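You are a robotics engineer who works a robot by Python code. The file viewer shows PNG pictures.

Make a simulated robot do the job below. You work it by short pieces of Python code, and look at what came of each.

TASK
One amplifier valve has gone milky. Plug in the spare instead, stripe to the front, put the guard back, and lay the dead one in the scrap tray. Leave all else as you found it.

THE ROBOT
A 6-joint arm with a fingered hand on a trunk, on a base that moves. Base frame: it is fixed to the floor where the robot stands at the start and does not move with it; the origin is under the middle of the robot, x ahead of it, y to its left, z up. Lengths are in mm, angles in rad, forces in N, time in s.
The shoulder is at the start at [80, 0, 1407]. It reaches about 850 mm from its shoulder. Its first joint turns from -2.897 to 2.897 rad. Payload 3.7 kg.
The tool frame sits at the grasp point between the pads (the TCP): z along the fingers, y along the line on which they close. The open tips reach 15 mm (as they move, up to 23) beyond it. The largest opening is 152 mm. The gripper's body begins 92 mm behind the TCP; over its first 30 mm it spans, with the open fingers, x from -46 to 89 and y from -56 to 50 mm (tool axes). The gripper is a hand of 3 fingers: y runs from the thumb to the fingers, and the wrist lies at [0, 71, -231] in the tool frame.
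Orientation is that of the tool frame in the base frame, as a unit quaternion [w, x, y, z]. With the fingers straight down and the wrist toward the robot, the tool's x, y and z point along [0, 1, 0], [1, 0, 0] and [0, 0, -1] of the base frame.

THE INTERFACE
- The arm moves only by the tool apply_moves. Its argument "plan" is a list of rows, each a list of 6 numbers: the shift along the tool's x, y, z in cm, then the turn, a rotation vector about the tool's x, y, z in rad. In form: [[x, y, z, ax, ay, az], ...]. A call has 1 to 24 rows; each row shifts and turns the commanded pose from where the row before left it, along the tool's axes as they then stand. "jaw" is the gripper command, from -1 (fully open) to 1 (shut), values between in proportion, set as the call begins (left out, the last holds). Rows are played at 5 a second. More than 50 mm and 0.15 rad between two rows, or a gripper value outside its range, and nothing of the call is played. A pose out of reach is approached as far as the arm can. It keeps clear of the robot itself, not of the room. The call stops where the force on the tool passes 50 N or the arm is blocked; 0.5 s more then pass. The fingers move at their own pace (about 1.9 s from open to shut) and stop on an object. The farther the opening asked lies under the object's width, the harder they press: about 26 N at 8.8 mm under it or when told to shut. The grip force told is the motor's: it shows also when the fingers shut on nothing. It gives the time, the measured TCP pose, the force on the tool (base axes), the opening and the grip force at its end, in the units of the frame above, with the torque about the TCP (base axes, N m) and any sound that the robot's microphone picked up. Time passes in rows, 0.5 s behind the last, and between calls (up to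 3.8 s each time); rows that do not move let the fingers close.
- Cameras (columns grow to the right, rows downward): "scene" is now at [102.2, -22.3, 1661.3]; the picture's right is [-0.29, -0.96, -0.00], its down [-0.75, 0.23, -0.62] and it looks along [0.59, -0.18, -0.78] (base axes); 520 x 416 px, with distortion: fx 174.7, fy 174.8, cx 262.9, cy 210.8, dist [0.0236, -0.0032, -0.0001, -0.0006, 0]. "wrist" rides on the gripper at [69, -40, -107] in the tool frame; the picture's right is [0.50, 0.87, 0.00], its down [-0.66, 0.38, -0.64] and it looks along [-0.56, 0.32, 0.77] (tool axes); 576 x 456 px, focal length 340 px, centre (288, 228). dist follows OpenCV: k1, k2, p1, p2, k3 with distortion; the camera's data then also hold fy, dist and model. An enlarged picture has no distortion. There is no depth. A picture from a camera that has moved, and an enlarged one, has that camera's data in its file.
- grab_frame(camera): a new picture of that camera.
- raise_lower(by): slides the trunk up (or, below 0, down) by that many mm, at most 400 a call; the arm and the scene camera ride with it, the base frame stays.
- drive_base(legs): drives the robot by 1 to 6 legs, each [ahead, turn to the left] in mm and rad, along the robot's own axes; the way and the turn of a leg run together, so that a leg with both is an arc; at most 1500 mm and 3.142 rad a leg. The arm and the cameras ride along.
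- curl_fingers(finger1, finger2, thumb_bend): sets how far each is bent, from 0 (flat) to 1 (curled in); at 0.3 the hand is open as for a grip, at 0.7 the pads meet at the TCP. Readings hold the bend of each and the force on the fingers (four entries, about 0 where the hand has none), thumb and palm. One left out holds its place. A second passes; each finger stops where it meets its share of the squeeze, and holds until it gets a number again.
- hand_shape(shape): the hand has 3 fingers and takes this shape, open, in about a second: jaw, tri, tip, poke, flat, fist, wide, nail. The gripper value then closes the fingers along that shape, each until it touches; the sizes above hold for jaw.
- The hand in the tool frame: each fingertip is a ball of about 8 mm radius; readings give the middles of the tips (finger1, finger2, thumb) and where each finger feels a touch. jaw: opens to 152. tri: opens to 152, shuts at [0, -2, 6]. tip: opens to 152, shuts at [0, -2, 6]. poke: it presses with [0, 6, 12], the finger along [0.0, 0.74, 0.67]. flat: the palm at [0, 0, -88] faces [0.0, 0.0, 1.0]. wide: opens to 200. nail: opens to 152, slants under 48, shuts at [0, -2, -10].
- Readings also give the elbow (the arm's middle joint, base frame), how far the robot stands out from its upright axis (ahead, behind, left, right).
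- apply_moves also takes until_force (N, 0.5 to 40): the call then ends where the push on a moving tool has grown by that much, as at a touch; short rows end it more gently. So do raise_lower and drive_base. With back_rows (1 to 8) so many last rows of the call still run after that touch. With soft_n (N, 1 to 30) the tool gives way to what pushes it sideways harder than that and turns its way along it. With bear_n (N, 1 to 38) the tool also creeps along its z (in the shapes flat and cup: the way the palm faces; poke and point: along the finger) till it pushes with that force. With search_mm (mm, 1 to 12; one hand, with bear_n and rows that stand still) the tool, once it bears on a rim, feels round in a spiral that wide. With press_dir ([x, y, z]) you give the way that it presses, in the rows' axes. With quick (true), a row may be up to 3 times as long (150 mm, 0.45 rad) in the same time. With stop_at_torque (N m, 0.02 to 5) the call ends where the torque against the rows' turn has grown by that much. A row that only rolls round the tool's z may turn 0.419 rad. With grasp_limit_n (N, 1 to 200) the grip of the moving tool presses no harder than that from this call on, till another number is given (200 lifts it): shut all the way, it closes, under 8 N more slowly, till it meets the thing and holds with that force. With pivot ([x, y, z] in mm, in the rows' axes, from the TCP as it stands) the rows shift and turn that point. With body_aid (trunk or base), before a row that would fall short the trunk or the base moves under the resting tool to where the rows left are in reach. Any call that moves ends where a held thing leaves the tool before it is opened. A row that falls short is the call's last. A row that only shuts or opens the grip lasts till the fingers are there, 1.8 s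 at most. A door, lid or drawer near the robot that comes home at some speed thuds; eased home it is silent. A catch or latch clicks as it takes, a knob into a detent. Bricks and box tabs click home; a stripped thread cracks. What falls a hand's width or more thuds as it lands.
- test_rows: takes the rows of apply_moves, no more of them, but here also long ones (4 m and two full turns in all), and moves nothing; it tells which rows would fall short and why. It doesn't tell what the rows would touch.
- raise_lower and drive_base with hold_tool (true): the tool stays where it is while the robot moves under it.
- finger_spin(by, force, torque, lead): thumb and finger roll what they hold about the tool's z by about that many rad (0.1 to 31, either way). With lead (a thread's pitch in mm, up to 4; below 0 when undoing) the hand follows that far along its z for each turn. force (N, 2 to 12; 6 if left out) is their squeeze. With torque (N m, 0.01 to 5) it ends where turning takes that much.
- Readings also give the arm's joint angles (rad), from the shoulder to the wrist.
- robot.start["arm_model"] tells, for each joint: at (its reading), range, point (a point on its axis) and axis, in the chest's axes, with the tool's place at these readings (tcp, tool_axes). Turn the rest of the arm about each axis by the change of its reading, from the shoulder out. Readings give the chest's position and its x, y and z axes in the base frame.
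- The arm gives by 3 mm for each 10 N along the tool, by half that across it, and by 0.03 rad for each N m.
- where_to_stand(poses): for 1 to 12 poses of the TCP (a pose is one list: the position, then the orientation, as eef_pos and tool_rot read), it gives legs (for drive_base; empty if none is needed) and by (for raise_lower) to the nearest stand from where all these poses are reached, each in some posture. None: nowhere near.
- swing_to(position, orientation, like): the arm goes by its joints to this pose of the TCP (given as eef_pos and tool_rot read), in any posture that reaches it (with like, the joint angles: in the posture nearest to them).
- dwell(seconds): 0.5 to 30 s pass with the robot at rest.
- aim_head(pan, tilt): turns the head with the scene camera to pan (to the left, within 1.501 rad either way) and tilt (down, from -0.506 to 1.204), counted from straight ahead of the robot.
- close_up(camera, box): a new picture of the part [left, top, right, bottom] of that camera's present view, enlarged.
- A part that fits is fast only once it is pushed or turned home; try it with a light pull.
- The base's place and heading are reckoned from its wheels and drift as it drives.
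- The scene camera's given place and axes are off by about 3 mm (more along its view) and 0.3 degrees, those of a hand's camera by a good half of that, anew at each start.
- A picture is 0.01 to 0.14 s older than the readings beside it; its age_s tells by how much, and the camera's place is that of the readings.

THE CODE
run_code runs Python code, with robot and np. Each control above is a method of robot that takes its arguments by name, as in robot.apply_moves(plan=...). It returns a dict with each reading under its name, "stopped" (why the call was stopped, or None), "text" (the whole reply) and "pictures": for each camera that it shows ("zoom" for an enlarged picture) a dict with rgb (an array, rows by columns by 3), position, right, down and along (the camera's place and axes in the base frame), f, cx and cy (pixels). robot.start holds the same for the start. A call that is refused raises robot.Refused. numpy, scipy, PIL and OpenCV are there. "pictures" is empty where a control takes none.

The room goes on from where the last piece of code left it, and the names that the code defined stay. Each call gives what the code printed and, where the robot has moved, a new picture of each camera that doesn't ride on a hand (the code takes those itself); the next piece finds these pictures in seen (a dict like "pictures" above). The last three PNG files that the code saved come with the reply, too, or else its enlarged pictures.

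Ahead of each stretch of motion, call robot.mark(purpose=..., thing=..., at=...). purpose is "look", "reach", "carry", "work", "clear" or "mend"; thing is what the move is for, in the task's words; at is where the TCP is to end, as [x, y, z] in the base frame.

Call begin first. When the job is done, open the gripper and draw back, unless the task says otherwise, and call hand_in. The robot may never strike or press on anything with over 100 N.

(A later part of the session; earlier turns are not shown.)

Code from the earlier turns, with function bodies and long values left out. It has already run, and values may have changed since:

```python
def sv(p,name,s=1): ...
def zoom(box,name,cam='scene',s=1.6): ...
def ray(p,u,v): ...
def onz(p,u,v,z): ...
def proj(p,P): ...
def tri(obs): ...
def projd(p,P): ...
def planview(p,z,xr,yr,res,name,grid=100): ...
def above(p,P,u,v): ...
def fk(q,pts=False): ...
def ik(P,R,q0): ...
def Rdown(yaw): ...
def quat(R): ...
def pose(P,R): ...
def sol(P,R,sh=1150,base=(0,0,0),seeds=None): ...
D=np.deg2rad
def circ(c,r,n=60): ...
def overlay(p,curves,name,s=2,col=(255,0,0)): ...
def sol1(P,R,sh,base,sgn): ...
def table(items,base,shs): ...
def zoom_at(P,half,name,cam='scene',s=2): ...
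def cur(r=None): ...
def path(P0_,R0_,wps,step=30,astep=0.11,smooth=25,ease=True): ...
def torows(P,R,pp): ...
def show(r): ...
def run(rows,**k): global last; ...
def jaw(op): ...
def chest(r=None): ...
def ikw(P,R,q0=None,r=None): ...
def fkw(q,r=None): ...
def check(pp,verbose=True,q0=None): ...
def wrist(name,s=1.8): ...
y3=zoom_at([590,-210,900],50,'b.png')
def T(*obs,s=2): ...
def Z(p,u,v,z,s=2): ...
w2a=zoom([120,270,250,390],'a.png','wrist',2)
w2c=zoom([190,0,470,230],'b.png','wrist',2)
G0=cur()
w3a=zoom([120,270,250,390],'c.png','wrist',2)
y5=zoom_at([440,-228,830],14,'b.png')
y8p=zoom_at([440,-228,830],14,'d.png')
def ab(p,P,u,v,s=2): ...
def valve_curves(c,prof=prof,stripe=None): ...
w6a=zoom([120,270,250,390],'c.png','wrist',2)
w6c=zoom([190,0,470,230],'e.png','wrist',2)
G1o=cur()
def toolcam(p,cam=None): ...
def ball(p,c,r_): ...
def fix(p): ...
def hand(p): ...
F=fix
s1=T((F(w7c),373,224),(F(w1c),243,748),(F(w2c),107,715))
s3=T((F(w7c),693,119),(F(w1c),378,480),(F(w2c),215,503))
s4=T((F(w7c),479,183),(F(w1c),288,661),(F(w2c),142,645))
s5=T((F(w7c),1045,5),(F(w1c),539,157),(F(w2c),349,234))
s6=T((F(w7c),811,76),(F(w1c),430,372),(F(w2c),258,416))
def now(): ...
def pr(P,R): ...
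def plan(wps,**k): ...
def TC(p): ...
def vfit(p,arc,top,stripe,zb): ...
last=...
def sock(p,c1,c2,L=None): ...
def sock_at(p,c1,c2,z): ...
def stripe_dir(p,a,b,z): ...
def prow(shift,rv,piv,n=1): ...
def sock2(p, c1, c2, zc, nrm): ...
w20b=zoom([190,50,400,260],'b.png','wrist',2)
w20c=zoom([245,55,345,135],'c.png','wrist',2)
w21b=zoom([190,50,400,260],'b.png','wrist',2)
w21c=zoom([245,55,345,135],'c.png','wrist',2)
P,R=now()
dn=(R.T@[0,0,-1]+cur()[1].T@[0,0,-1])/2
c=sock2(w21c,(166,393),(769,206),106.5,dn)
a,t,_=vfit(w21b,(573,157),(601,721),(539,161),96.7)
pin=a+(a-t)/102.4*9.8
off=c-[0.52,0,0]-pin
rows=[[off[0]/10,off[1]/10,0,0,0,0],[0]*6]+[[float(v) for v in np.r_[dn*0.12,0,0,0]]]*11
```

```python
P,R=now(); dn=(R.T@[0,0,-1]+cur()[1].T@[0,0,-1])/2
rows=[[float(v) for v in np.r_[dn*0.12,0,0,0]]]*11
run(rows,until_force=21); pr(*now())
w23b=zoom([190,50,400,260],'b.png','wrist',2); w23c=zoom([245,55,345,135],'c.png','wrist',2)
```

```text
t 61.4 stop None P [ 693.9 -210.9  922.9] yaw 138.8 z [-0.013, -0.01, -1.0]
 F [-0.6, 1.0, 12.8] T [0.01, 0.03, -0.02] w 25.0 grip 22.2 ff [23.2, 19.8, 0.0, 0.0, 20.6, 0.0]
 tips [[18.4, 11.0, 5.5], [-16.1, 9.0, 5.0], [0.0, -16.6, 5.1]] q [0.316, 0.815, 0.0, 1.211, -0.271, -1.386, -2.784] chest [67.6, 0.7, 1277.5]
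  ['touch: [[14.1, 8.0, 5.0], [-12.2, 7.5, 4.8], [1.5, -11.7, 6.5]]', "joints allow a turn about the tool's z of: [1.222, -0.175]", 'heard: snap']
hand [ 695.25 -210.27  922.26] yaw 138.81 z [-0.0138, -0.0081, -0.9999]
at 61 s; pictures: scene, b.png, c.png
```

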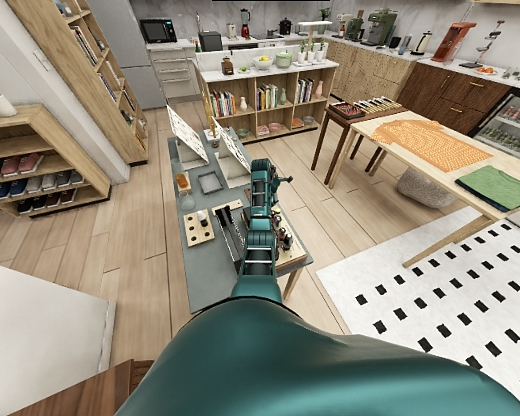

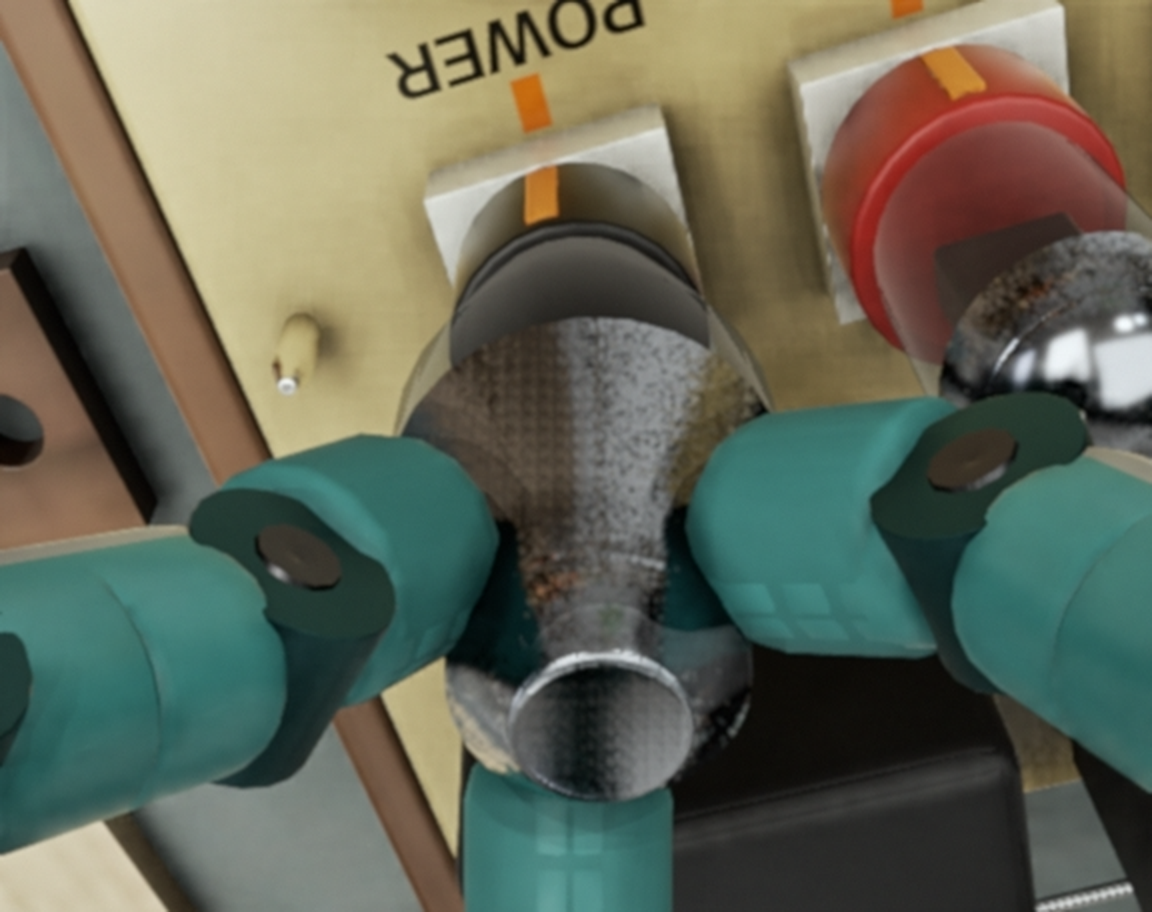

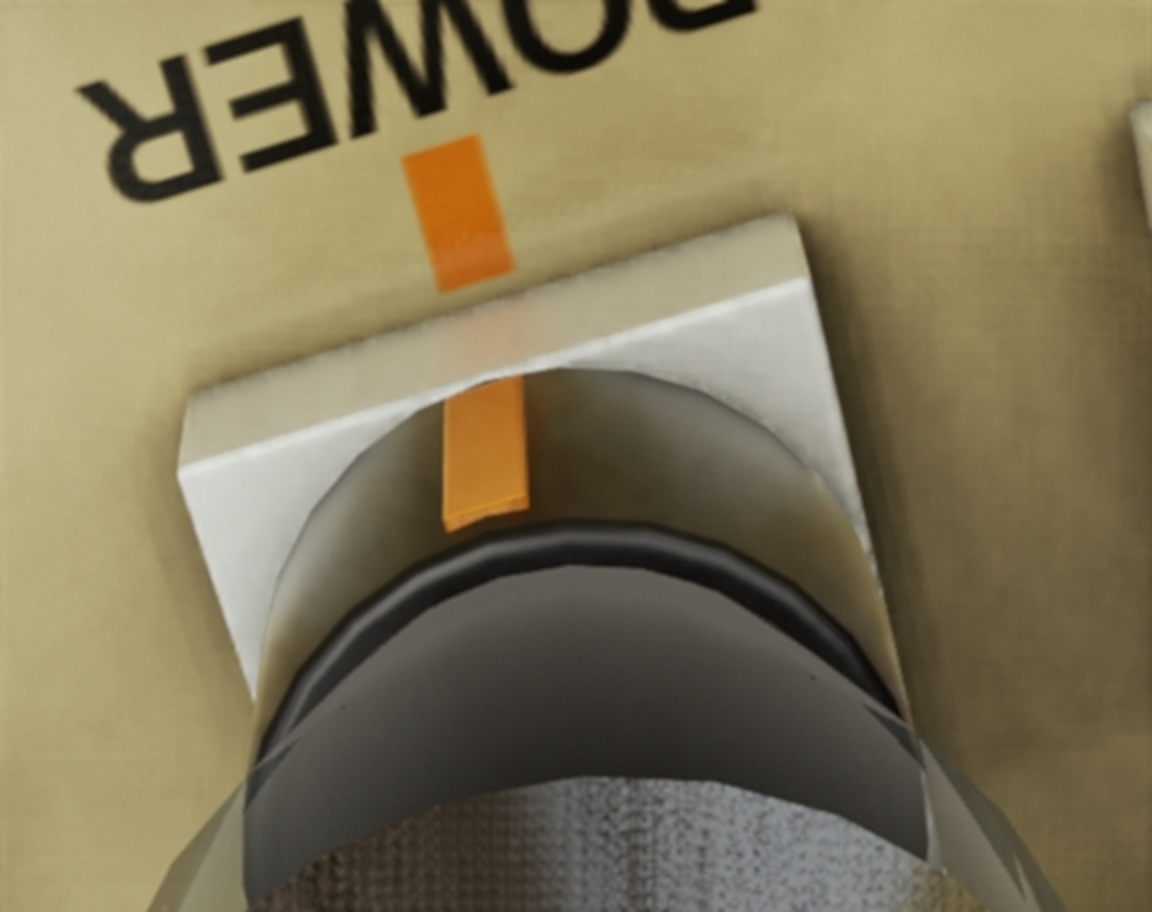

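```python
robot.mark(purpose='clear',thing='spare valve',at=[694,-210,1055])
run([[0,0,-0.3,0,0,0],[0,0,-0.3,0,0,0],[0,0,-0.1,0,0,0],[0]*6,[0]*6],jaw=jaw(50))
w24b=zoom([190,50,400,260],'b.png','wrist',2)
if last['width']>42:
    last=robot.raise_lower(by=129); show(last); pr(*now())
    w25=wrist('a.png')
```

```text
t 62.8 stop None P [ 694.1 -211.1  922.5] yaw 138.8 z [-0.022, -0.005, -1.0]
 F [0.0, 1.1, 0.5] T [0.0, 0.04, 0.0] w 50.8 grip 0.0 ff [0.0, 0.0, 0.0, 0.0, 0.0, 0.1]
 tips [[29.0, 17.0, 5.9], [-29.2, 17.7, 6.2], [-0.7, -32.9, 6.2]] q [0.316, 0.817, 0.0, 1.211, -0.269, -1.395, -2.786] chest [69.3, 0.4, 1277.7]
  ['mean force: [0.28, -0.13, 0.0]', "joints allow a turn about the tool's z of: [1.222, -0.175]"]
t 65.0 stop None P [ 693.9 -210.2 1050.5] yaw 138.8 z [-0.024, -0.006, -1.0]
 F [-0.2, -0.2, 0.1] T [0.01, 0.01, -0.02] w 50.7 grip 0.1 ff [0.1, 0.0, 0.0, 0.1, 0.0, 0.0]
 tips [[29.0, 17.0, 5.9], [-29.2, 17.7, 6.2], [-0.7, -32.9, 6.2]] q [0.316, 0.815, 0.0, 1.21, -0.269, -1.393, -2.786] chest [70.1, -0.3, 1408.3]
hand [ 694.71 -209.75 1051.66] yaw 138.85 z [-0.0239, -0.0051, -0.9997]
at 65 s; pictures: scene, b.png, a.png
```

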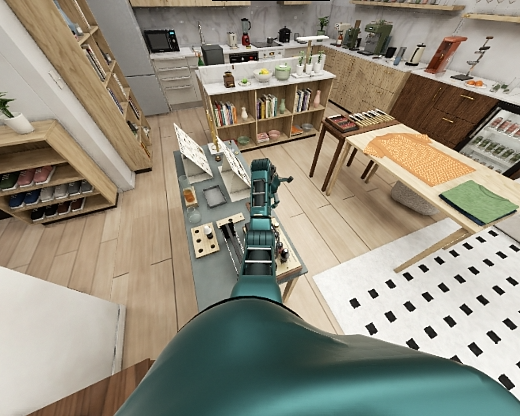

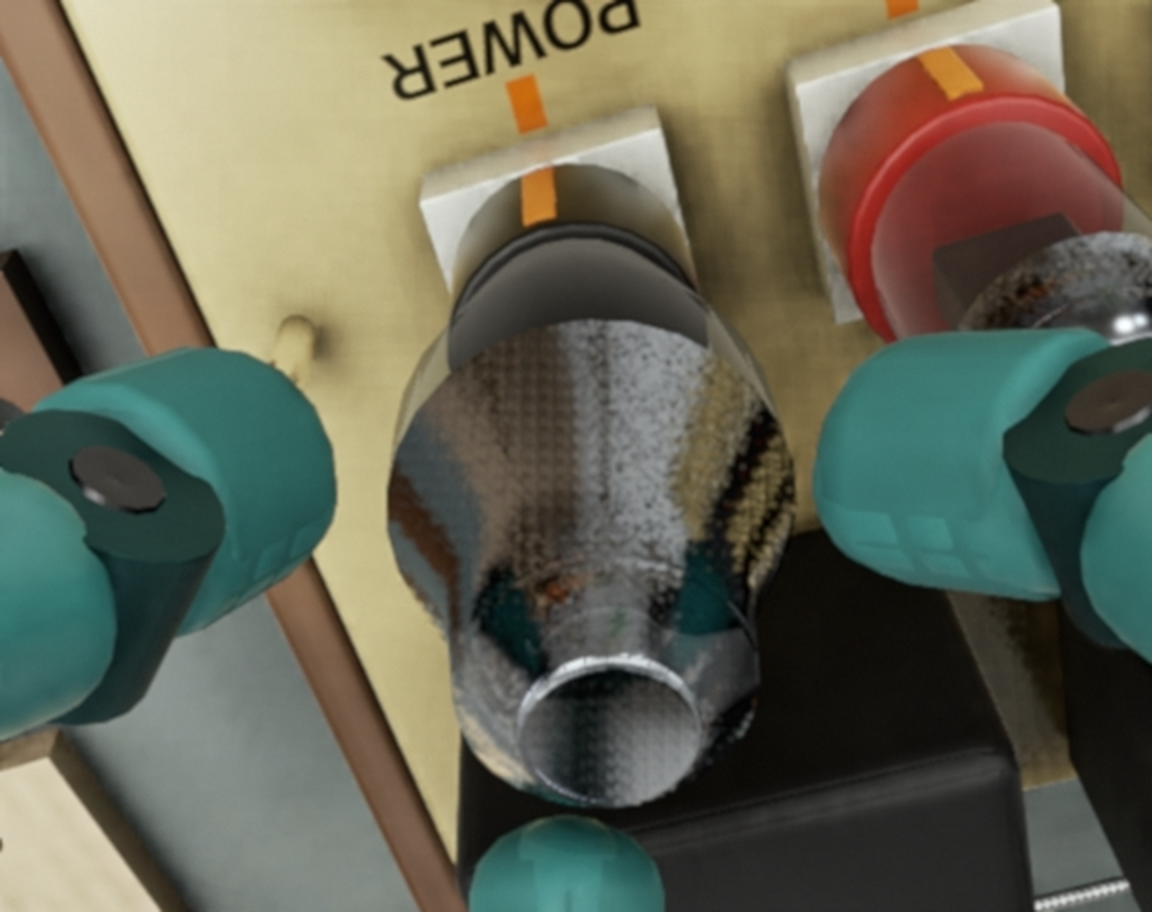

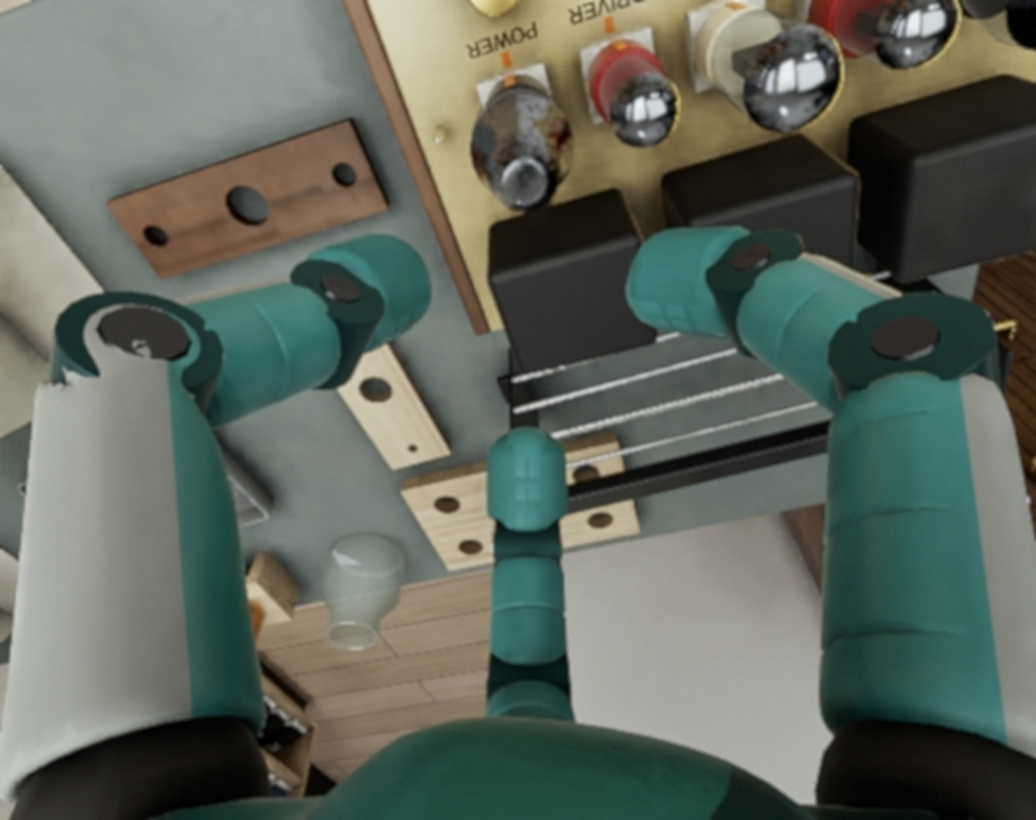

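```python
def gpose(pa,pc,endL,endR,corner,edges,z):
    a=Z(F(pa),*endL,z); b=Z(F(pa),*endR,z); c=Z(F(pa),*corner,z); e=[Z(F(pc),*q,z) for q in edges]
    near=(e[0]+e[2])/2; far=(a+b)/2; u=(far-near)/np.linalg.norm(far-near)
    ctr=far-132.3*u
    print('far end',far,'corner',c,'hdg %.2f'%np.degrees(np.arctan2(u[1],u[0])),'centre',ctr,'w',np.linalg.norm(a-b),abs(np.cross(u,e[2]-e[0])[2]))
    return ctr,u
gA=gpose(w2a,w2c,(387,698),(563,745),(876,846),[(838,0),(243,911),(1106,0),(405,911)],958)
for z in (900,901.5,903): gT=gpose(w6a,w6c,(419,653),(597,699),(906,803),[(820,0),(232,911),(1083,0),(405,911)],z)
print(hand(w6a)[0],G1o[0],hand(w2a)[0],G0[0],hand(w3a)[0])
```

```text
far end [ 722.37 -205.32  958.  ] corner [ 722.54 -169.47  958.  ] hdg 5.03 centre [ 590.57 -216.92  958.  ] w 14.370525876150118 15.123252725941173
far end [731.78  10.56 900.  ] corner [730.08  47.25 900.  ] hdg 7.68 centre [600.67  -7.11 900.  ] w 14.900673174050063 15.53274217465758
far end [729.06   9.68 901.5 ] corner [727.38  45.87 901.5 ] hdg 7.68 centre [597.94  -7.99 901.5 ] w 14.697876321123823 15.321342918158136
far end [726.33   8.8  903.  ] corner [724.68  44.49 903.  ] hdg 7.68 centre [595.22  -8.87 903.  ] w 14.495079468197552 15.109943661658672
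[593.3   -4.87 902.26] [592.1  -5.5 900.9] [ 586.04 -213.02  955.13] [ 586.6 -209.8  956.5] [ 587.53 -209.02  957.06]
at 65 s; pictures: none, as the robot has not moved
```

```python
GR2=Rdown(D(97.7)); G2=np.array([593.2,-0.3,902.0])
P,R=now()
wps=[([650,-110,1005],Rdown(D(116))),([596,-6,960],GR2),([G2[0],G2[1],935],GR2),(G2,GR2)]
pp=path(P,R,wps,step=30,smooth=14); check(pp); rows=torows(P,R,pp); t=robot.test_rows(plan=rows)['text']; print(len(rows),t)
if 'every row' in t:
    robot.mark(purpose='reach',thing='guard',at=G2.tolist())
    run(rows,jaw=jaw(56)); pr(*now())
    w26=wrist('a.png'); w26a=zoom([120,270,250,390],'b.png','wrist',2); w26c=zoom([190,0,470,230],'c.png','wrist',2)
```

```text
[ 690. -200. 1047.] [ 0.3   0.79  0.    1.25 -0.3  -1.42 -2.73] 0.0 [ 405.  -77. 1192.]
[ 682. -180. 1038.] [ 0.26  0.74  0.    1.31 -0.37 -1.46 -2.64] 0.0 [ 398.  -65. 1180.]
[ 671. -158. 1027.] [ 0.21  0.69  0.    1.37 -0.44 -1.51 -2.52] 0.0 [ 389.  -50. 1167.]
[ 661. -135. 1017.] [ 0.16  0.65  0.    1.41 -0.51 -1.56 -2.41] 0.0 [ 380.  -36. 1157.]
[ 651. -113. 1006.] [ 0.11  0.61  0.    1.44 -0.57 -1.62 -2.29] 0.0 [ 372.  -23. 1148.]
[640. -90. 996.] [ 0.05  0.57  0.    1.47 -0.62 -1.67 -2.2 ] 0.0 [ 364.  -12. 1140.]
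[628. -68. 987.] [ 0.    0.54  0.    1.49 -0.66 -1.72 -2.11] 0.0 [ 355.   -0. 1133.]
[616. -45. 977.] [-0.05  0.51  0.    1.5  -0.7  -1.78 -2.01] 0.0 [ 347.   10. 1128.]
[605. -23. 967.] [-0.1   0.49  0.    1.5  -0.73 -1.84 -1.91] 0.0 [ 340.   20. 1123.]
[596.  -5. 953.] [-0.15  0.47  0.    1.48 -0.74 -1.87 -1.81] 0.0 [ 333.   27. 1119.]
[593.  -1. 928.] [-0.16  0.45  0.    1.42 -0.72 -1.81 -1.75] 0.0 [ 327.   28. 1115.]
[593.  -0. 910.] [-0.16  0.44  0.    1.37 -0.71 -1.77 -1.7 ] 0.0 [ 324.   28. 1114.]
[593.  -0. 902.] [-0.16  0.44  0.    1.34 -0.71 -1.74 -1.68] 0.0 [ 324.   28. 1114.]
13 every row is in reach
fingertips at the last pose, as now bent (base frame): [[563.0, 13.0, 896.0], [620.0, 21.0, 896.0], [598.0, -33.0, 896.0]]
t 67.9 stop None P [593.5  -0.  902.6] yaw 97.8 z [0.002, 0.002, -1.0]
 F [0.4, 0.2, -0.7] T [0.0, 0.03, -0.03] w 53.9 grip 0.1 ff [0.0, 0.0, 0.0, 0.1, 0.0, 0.0]
 tips [[30.8, 18.0, 6.0], [-31.1, 17.6, 5.9], [0.4, -35.8, 6.1]] q [-0.159, 0.438, 0.0, 1.342, -0.709, -1.745, -1.688] chest [69.9, 0.0, 1408.3]
  ["joints allow a turn about the tool's z of: [0.524, -1.222]"]
hand [594.98   0.35 902.75] yaw 97.73 z [0.0018, 0.0028, -1.0]
at 68 s; pictures: scene, a.png, b.png, c.png
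```

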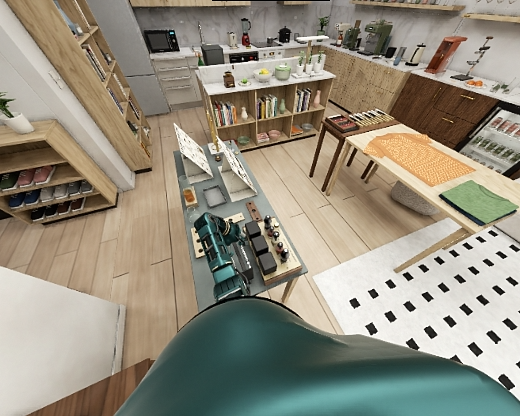

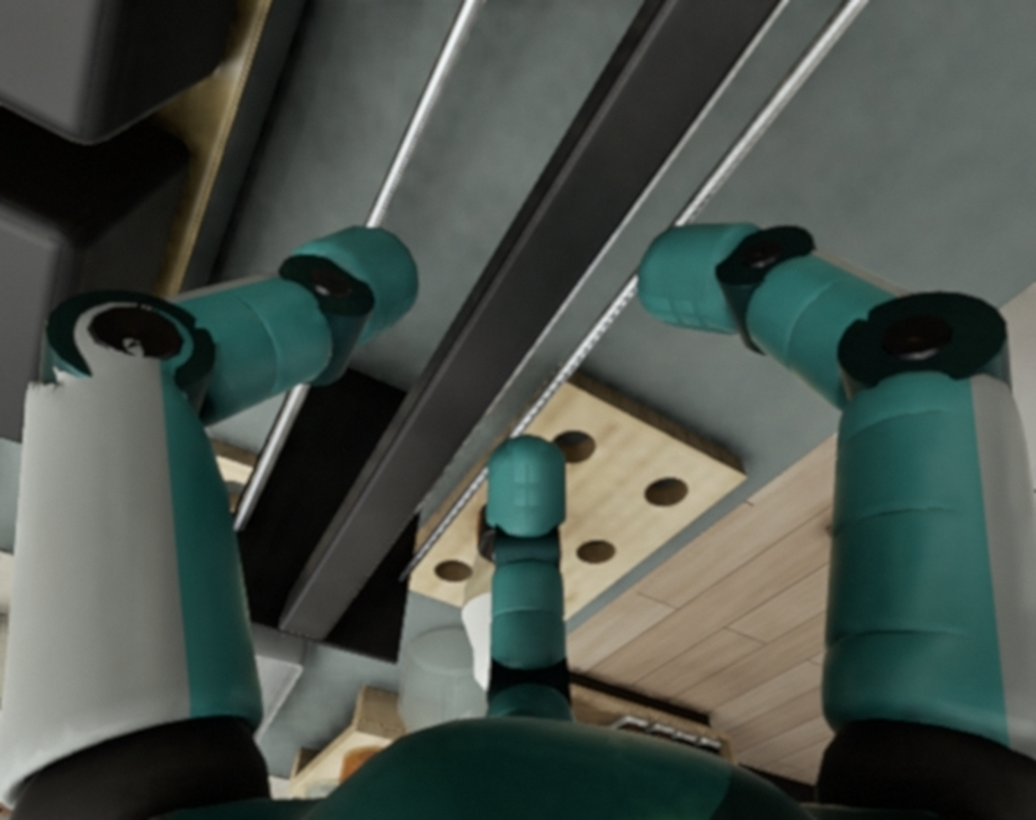

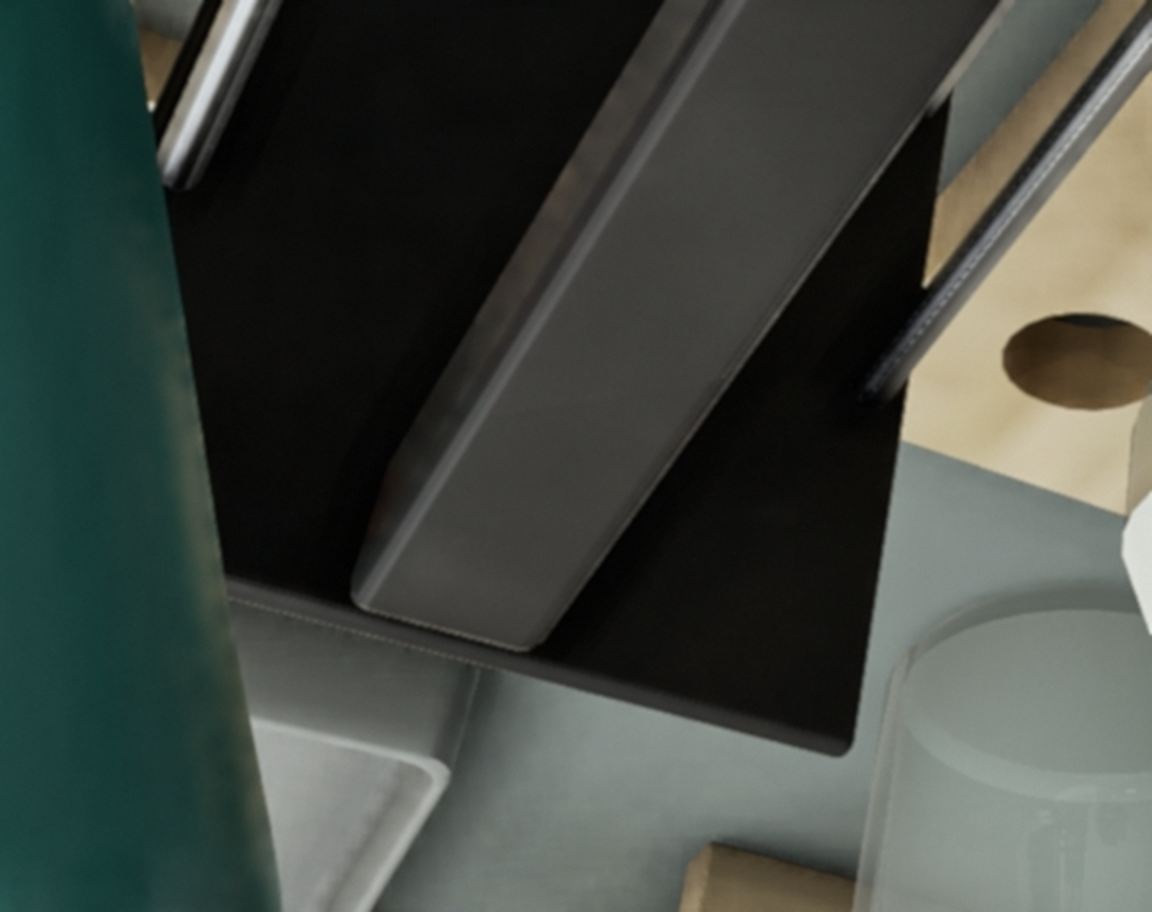

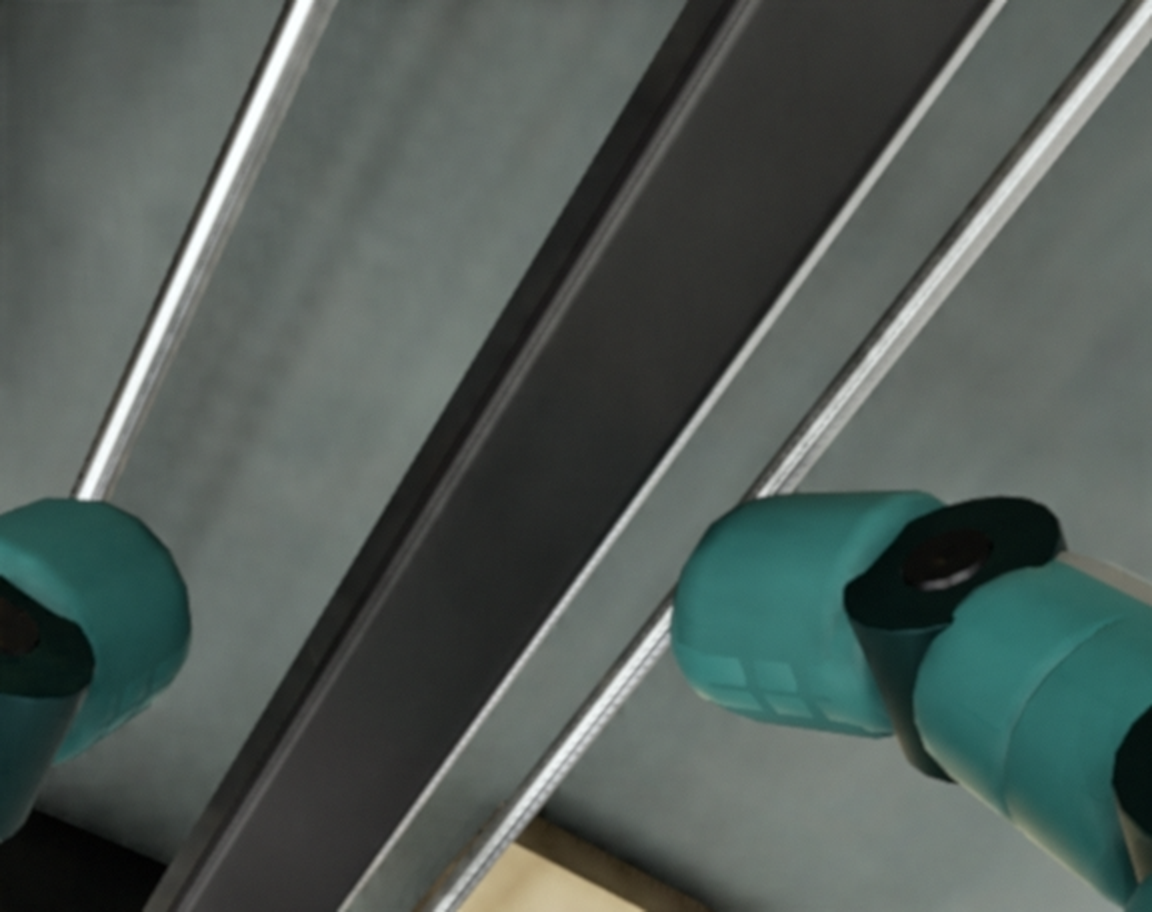

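```python
run([[0.05,0,0.1,0,0,0]]+[[0]*6]*9,jaw=1,grasp_limit_n=20)
if last['grip_force']<17: last=robot.dwell(seconds=0.8); show(last)
w27a=zoom([120,270,250,390],'b.png','wrist',2); w27c=zoom([190,0,470,230],'c.png','wrist',2)
```

```text
t 71.1 stop None P [594.2   0.9 901.1] yaw 97.8 z [-0.0, 0.002, -1.0]
 F [0.4, 0.1, 0.0] T [0.07, 0.01, 0.04] w 16.5 grip 20.2 ff [18.9, 19.1, 0.1, 0.1, 19.7, 0.0]
 tips [[5.4, 3.5, 4.8], [-6.2, 2.1, 5.7], [0.3, -22.9, 5.7]] q [-0.157, 0.436, 0.0, 1.34, -0.709, -1.742, -1.688] chest [71.0, 1.2, 1406.4]
  ['mean force: [-0.11, 0.08, -0.08]', 'touch: [[2.9, -0.1, 4.8], [-3.5, 0.3, 4.5], [0.3, -17.4, 5.7]]', "joints allow a turn about the tool's z of: [0.524, -1.222]"]
at 71 s; pictures: scene, b.png, c.png
```

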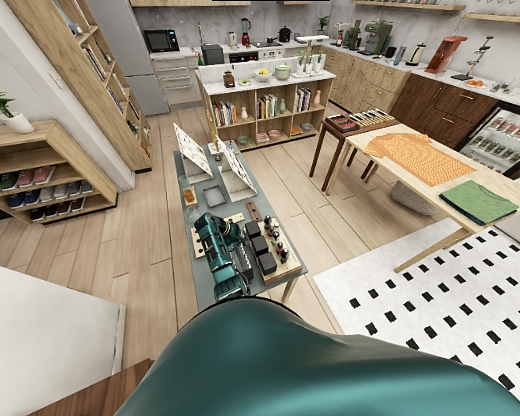

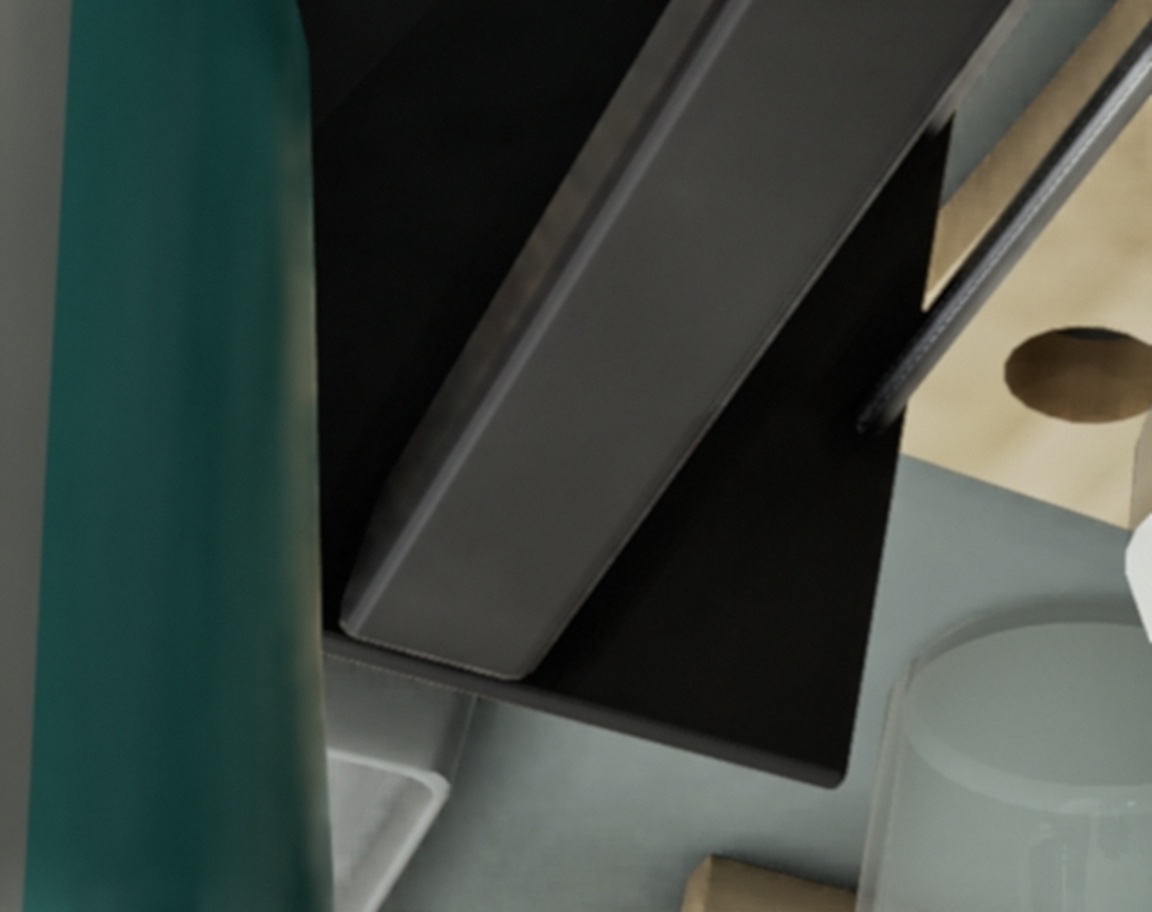

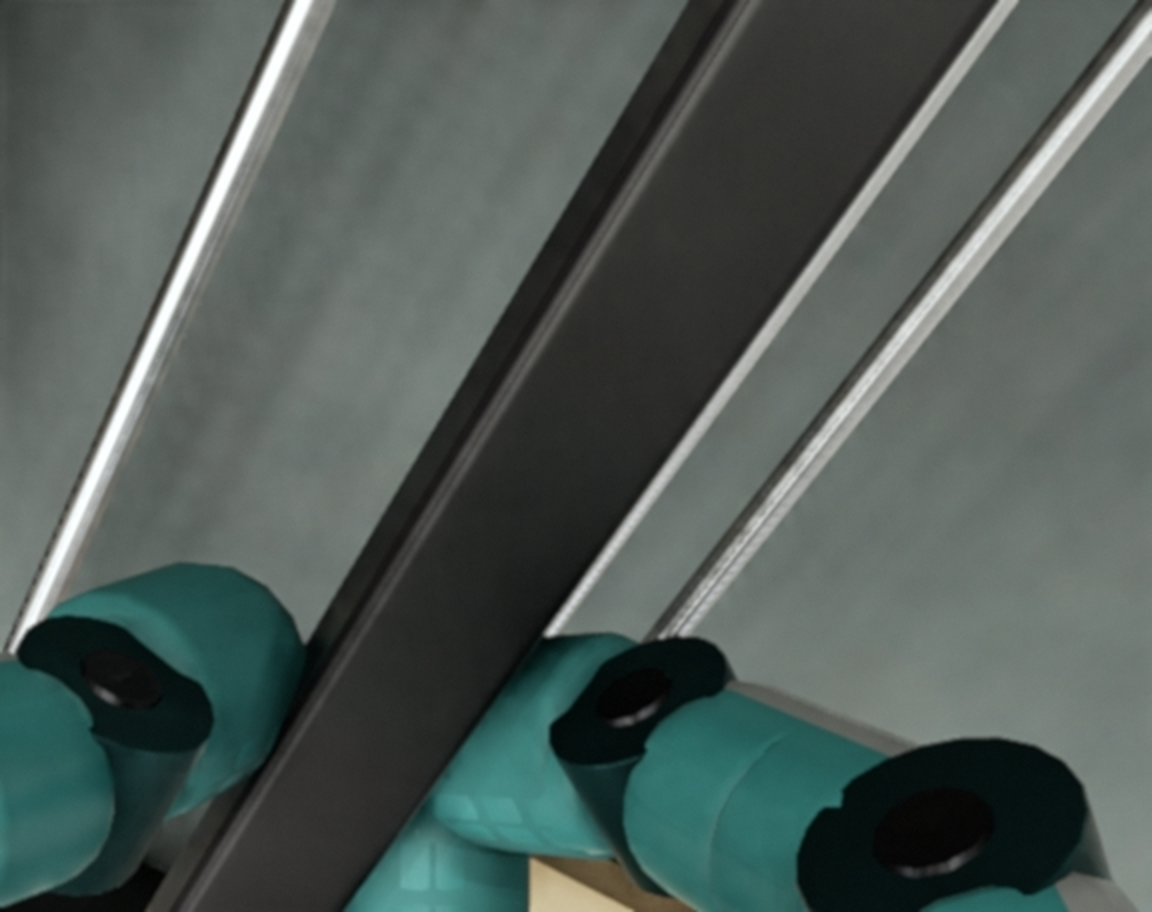

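```python
P,R=now()
wps=[(P+[0,0,45],R),([610,-8,1005],Rdown(D(98))),([622,-45,1047],Rdown(D(97.5))),([608,-135,1066],Rdown(D(96))),([588,-208,1068],Rdown(D(95.3))),([587.5,-210.5,1060],Rdown(D(95.3)))]
pp=path(P,R,wps,step=22,smooth=12); rows=torows(P,R,pp); t=robot.test_rows(plan=rows)['text']; print(len(rows),t)
if 'every row' in t:
    robot.mark(purpose='carry',thing='guard',at=[587.5,-209.5,957])
    run(rows); pr(*now())
    w28=wrist('a.png'); w28a=zoom([120,270,250,390],'d.png','wrist',2); w28c=zoom([190,0,470,230],'c.png','wrist',2)
    y28=zoom_at([450,-228,930],32,'b.png')
```

```text
18 every row is in reach
fingertips at the last pose, as now bent (base frame): [[578.0, -209.0, 1054.0], [590.0, -208.0, 1054.0], [587.0, -234.0, 1053.0]]
t 75.2 stop None P [ 585.2 -210.4 1059. ] yaw 95.0 z [0.002, 0.0, -1.0]
 F [-0.2, -0.3, -5.3] T [0.05, 0.0, -0.02] w 16.4 grip 19.6 ff [19.3, 19.6, 0.0, 0.0, 21.6, 0.0]
 tips [[5.4, 3.5, 4.8], [-6.2, 2.1, 5.7], [0.3, -22.9, 5.7]] q [0.319, 0.621, 0.0, 1.644, -0.661, -1.868, -2.309] chest [70.9, 1.1, 1406.4]
  ['touch: [[2.8, 0.5, 5.2], [-2.7, 0.6, 4.8], [0.6, -17.8, 6.2]]', "joints allow a turn about the tool's z of: [0.349, -0.873]"]
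hand [ 584.59 -211.35 1060.62] yaw 95.09 z [0.0038, 0.0015, -1.0]
at 75 s; pictures: scene, d.png, c.png, b.png
```

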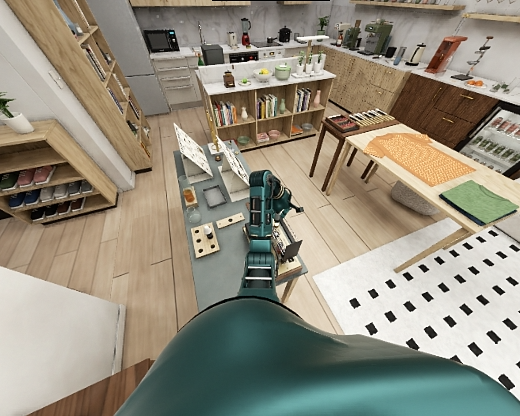

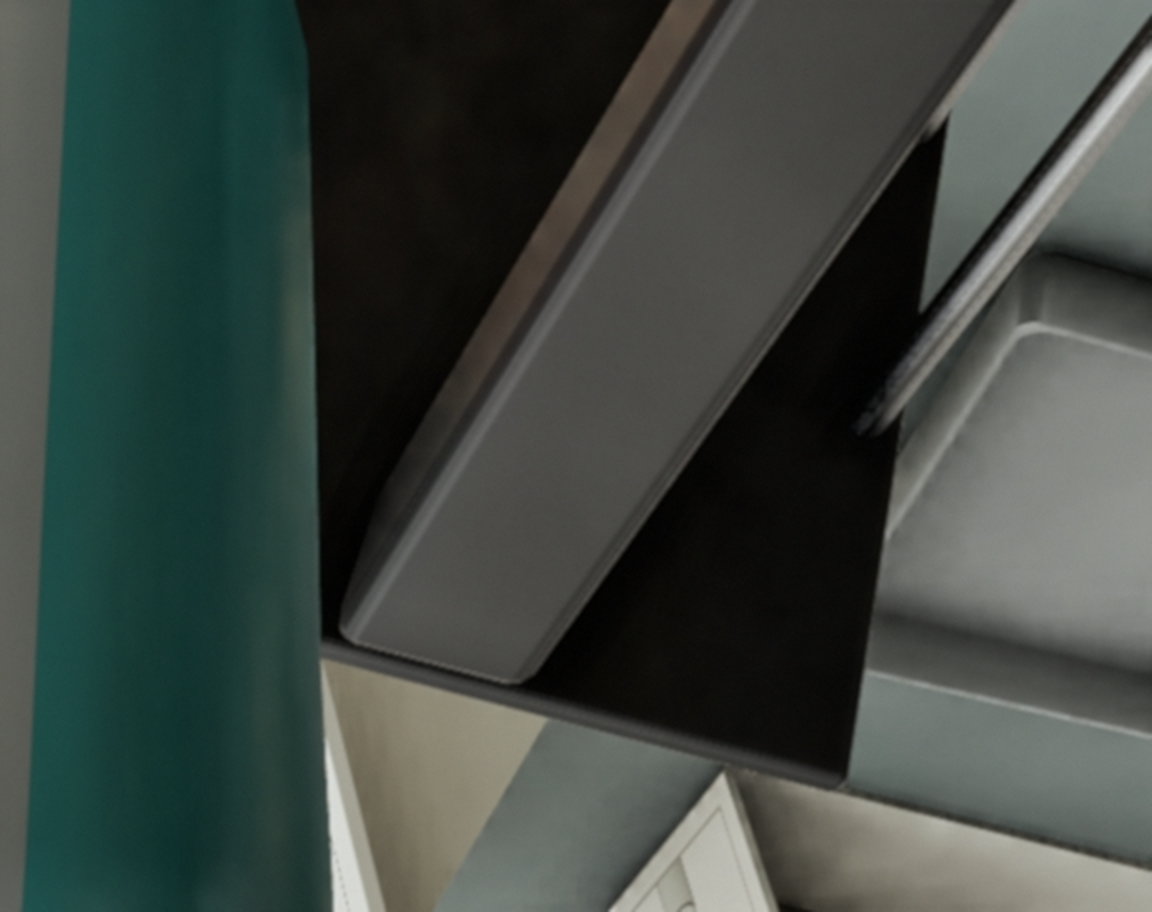

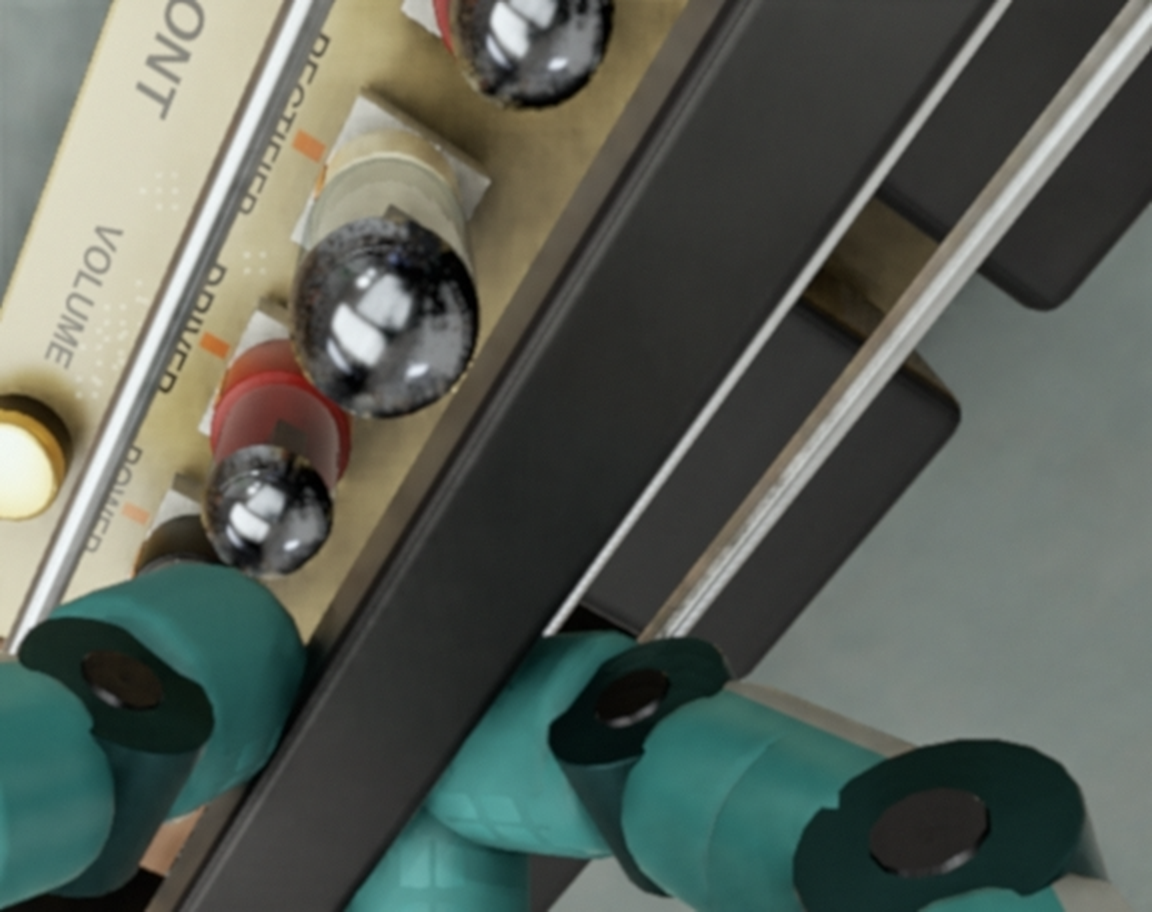

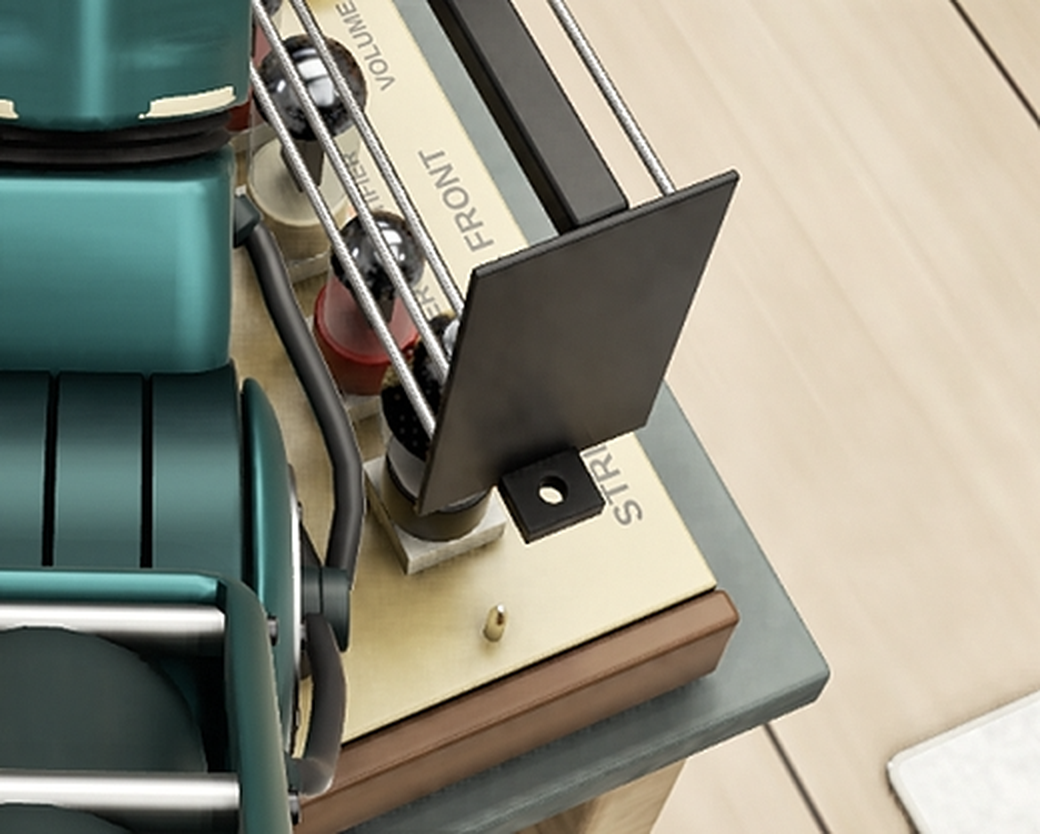

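```python
print('rest bottom',Z(y5,287,533,818),Z(y5,709,366,818),'hole',Z(y5,538,487,824),'top',Z(y3,610,662,958),Z(y3,761,602,958))
print('pin base',Z(y8p,530,510,818),Z(y28,495,632,818))
for dz in (102,103.5):
    print(dz,'now bottom',Z(y28,418,514,818+dz),Z(y28,646,427,818+dz),'hole',Z(y28,552,490,824+dz),'top',Z(y28,474,268,958+dz),Z(y28,739,171,958+dz))
for dz in (102,103.5): gpose(w28a,w28c,(341,636),(528,685),(846,788),[(742,0),(165,911),(992,0),(338,911)],958+dz)
print('sock',[Z(F(w28c),u,v,829.5) for u,v in [(360,97),(291,238),(258,311),(199,429),(171,490)]],s5,s6,s3,s4,s1)
```

```text
rest bottom [ 440.33 -190.3   818.  ] [ 445.63 -260.75  818.  ] hole [ 433.96 -227.34  824.  ] top [ 442.78 -192.34  958.  ] [ 449.11 -262.08  958.  ]
pin base [ 433.39 -226.27  818.  ] [ 433.32 -226.95  818.  ]
102 now bottom [ 438.29 -194.29  920.  ] [ 443.3 -264.2  920. ] hole [ 431.82 -230.29  926.  ] top [ 440.43 -195.94 1060.  ] [ 445.75 -266.48 1060.  ]
103.5 now bottom [ 437.76 -193.94  921.5 ] [ 442.75 -263.71  921.5 ] hole [ 431.29 -229.87  927.5 ] top [ 439.76 -195.51 1061.5 ] [ 445.06 -265.87 1061.5 ]
far end [ 722.78 -207.81 1060.  ] corner [ 722.48 -170.92 1060.  ] hdg 5.21 centre [ 591.02 -219.81 1060.  ] w 15.313791430820762 14.491962763334433
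far end [ 719.97 -208.52 1061.5 ] corner [ 719.68 -172.14 1061.5 ] hdg 5.21 centre [ 588.22 -220.52 1061.5 ] w 15.101124221751075 14.290708535160922
sock [array([ 572.67, -235.96,  829.5 ]), array([ 605.5 , -233.26,  829.5 ]), array([ 623.79, -231.19,  829.5 ]), array([ 656.9 , -228.72,  829.5 ]), array([ 675.17, -226.79,  829.5 ])] [ 573.8  -235.73  829.1 ] [ 607.03 -232.94  828.55] [ 624.8  -231.11  829.29] [ 658.14 -228.4   829.03] [ 675.44 -226.79  830.38]
at 75 s; pictures: none, as the robot has not moved
```

```python
P,R=now(); d=np.array([1.9,2.9,0])
pp=[(P+d*k+[0,0,-z],R) for k,z in ((0.6,3),(1,9),(1,20),(1,34),(1,48),(1,61),(1,71),(1,78),(1,81))]
run(torows(P,R,pp)); pr(*now())
w29=wrist('a.png'); w29a=zoom([120,270,250,390],'d.png','wrist',2); w29c=zoom([190,0,470,230],'c.png','wrist',2)
y29=zoom_at([440,-228,830],14,'b.png')
```

```text
t 77.5 stop None P [ 585.7 -208.1  977.2] yaw 95.0 z [0.002, 0.0, -1.0]
 F [-0.1, 1.0, -4.5] T [0.06, 0.01, 0.02] w 16.5 grip 20.0 ff [19.4, 18.8, 0.1, 0.0, 22.9, 0.0]
 tips [[5.4, 3.5, 4.8], [-6.2, 2.1, 5.7], [0.4, -22.8, 5.3]] q [0.312, 0.518, 0.0, 1.494, -0.635, -1.669, -2.149] chest [70.9, 0.9, 1406.4]
  ['touch: [[3.4, -0.4, 4.3], [-2.4, -0.4, 4.8], [-0.2, -17.6, 5.2]]', "joints allow a turn about the tool's z of: [0.698, -0.873]"]
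hand [ 586.64 -208.7   977.51] yaw 95.19 z [0.0042, 0.0009, -1.0]
at 78 s; pictures: scene, d.png, c.png, b.png
```

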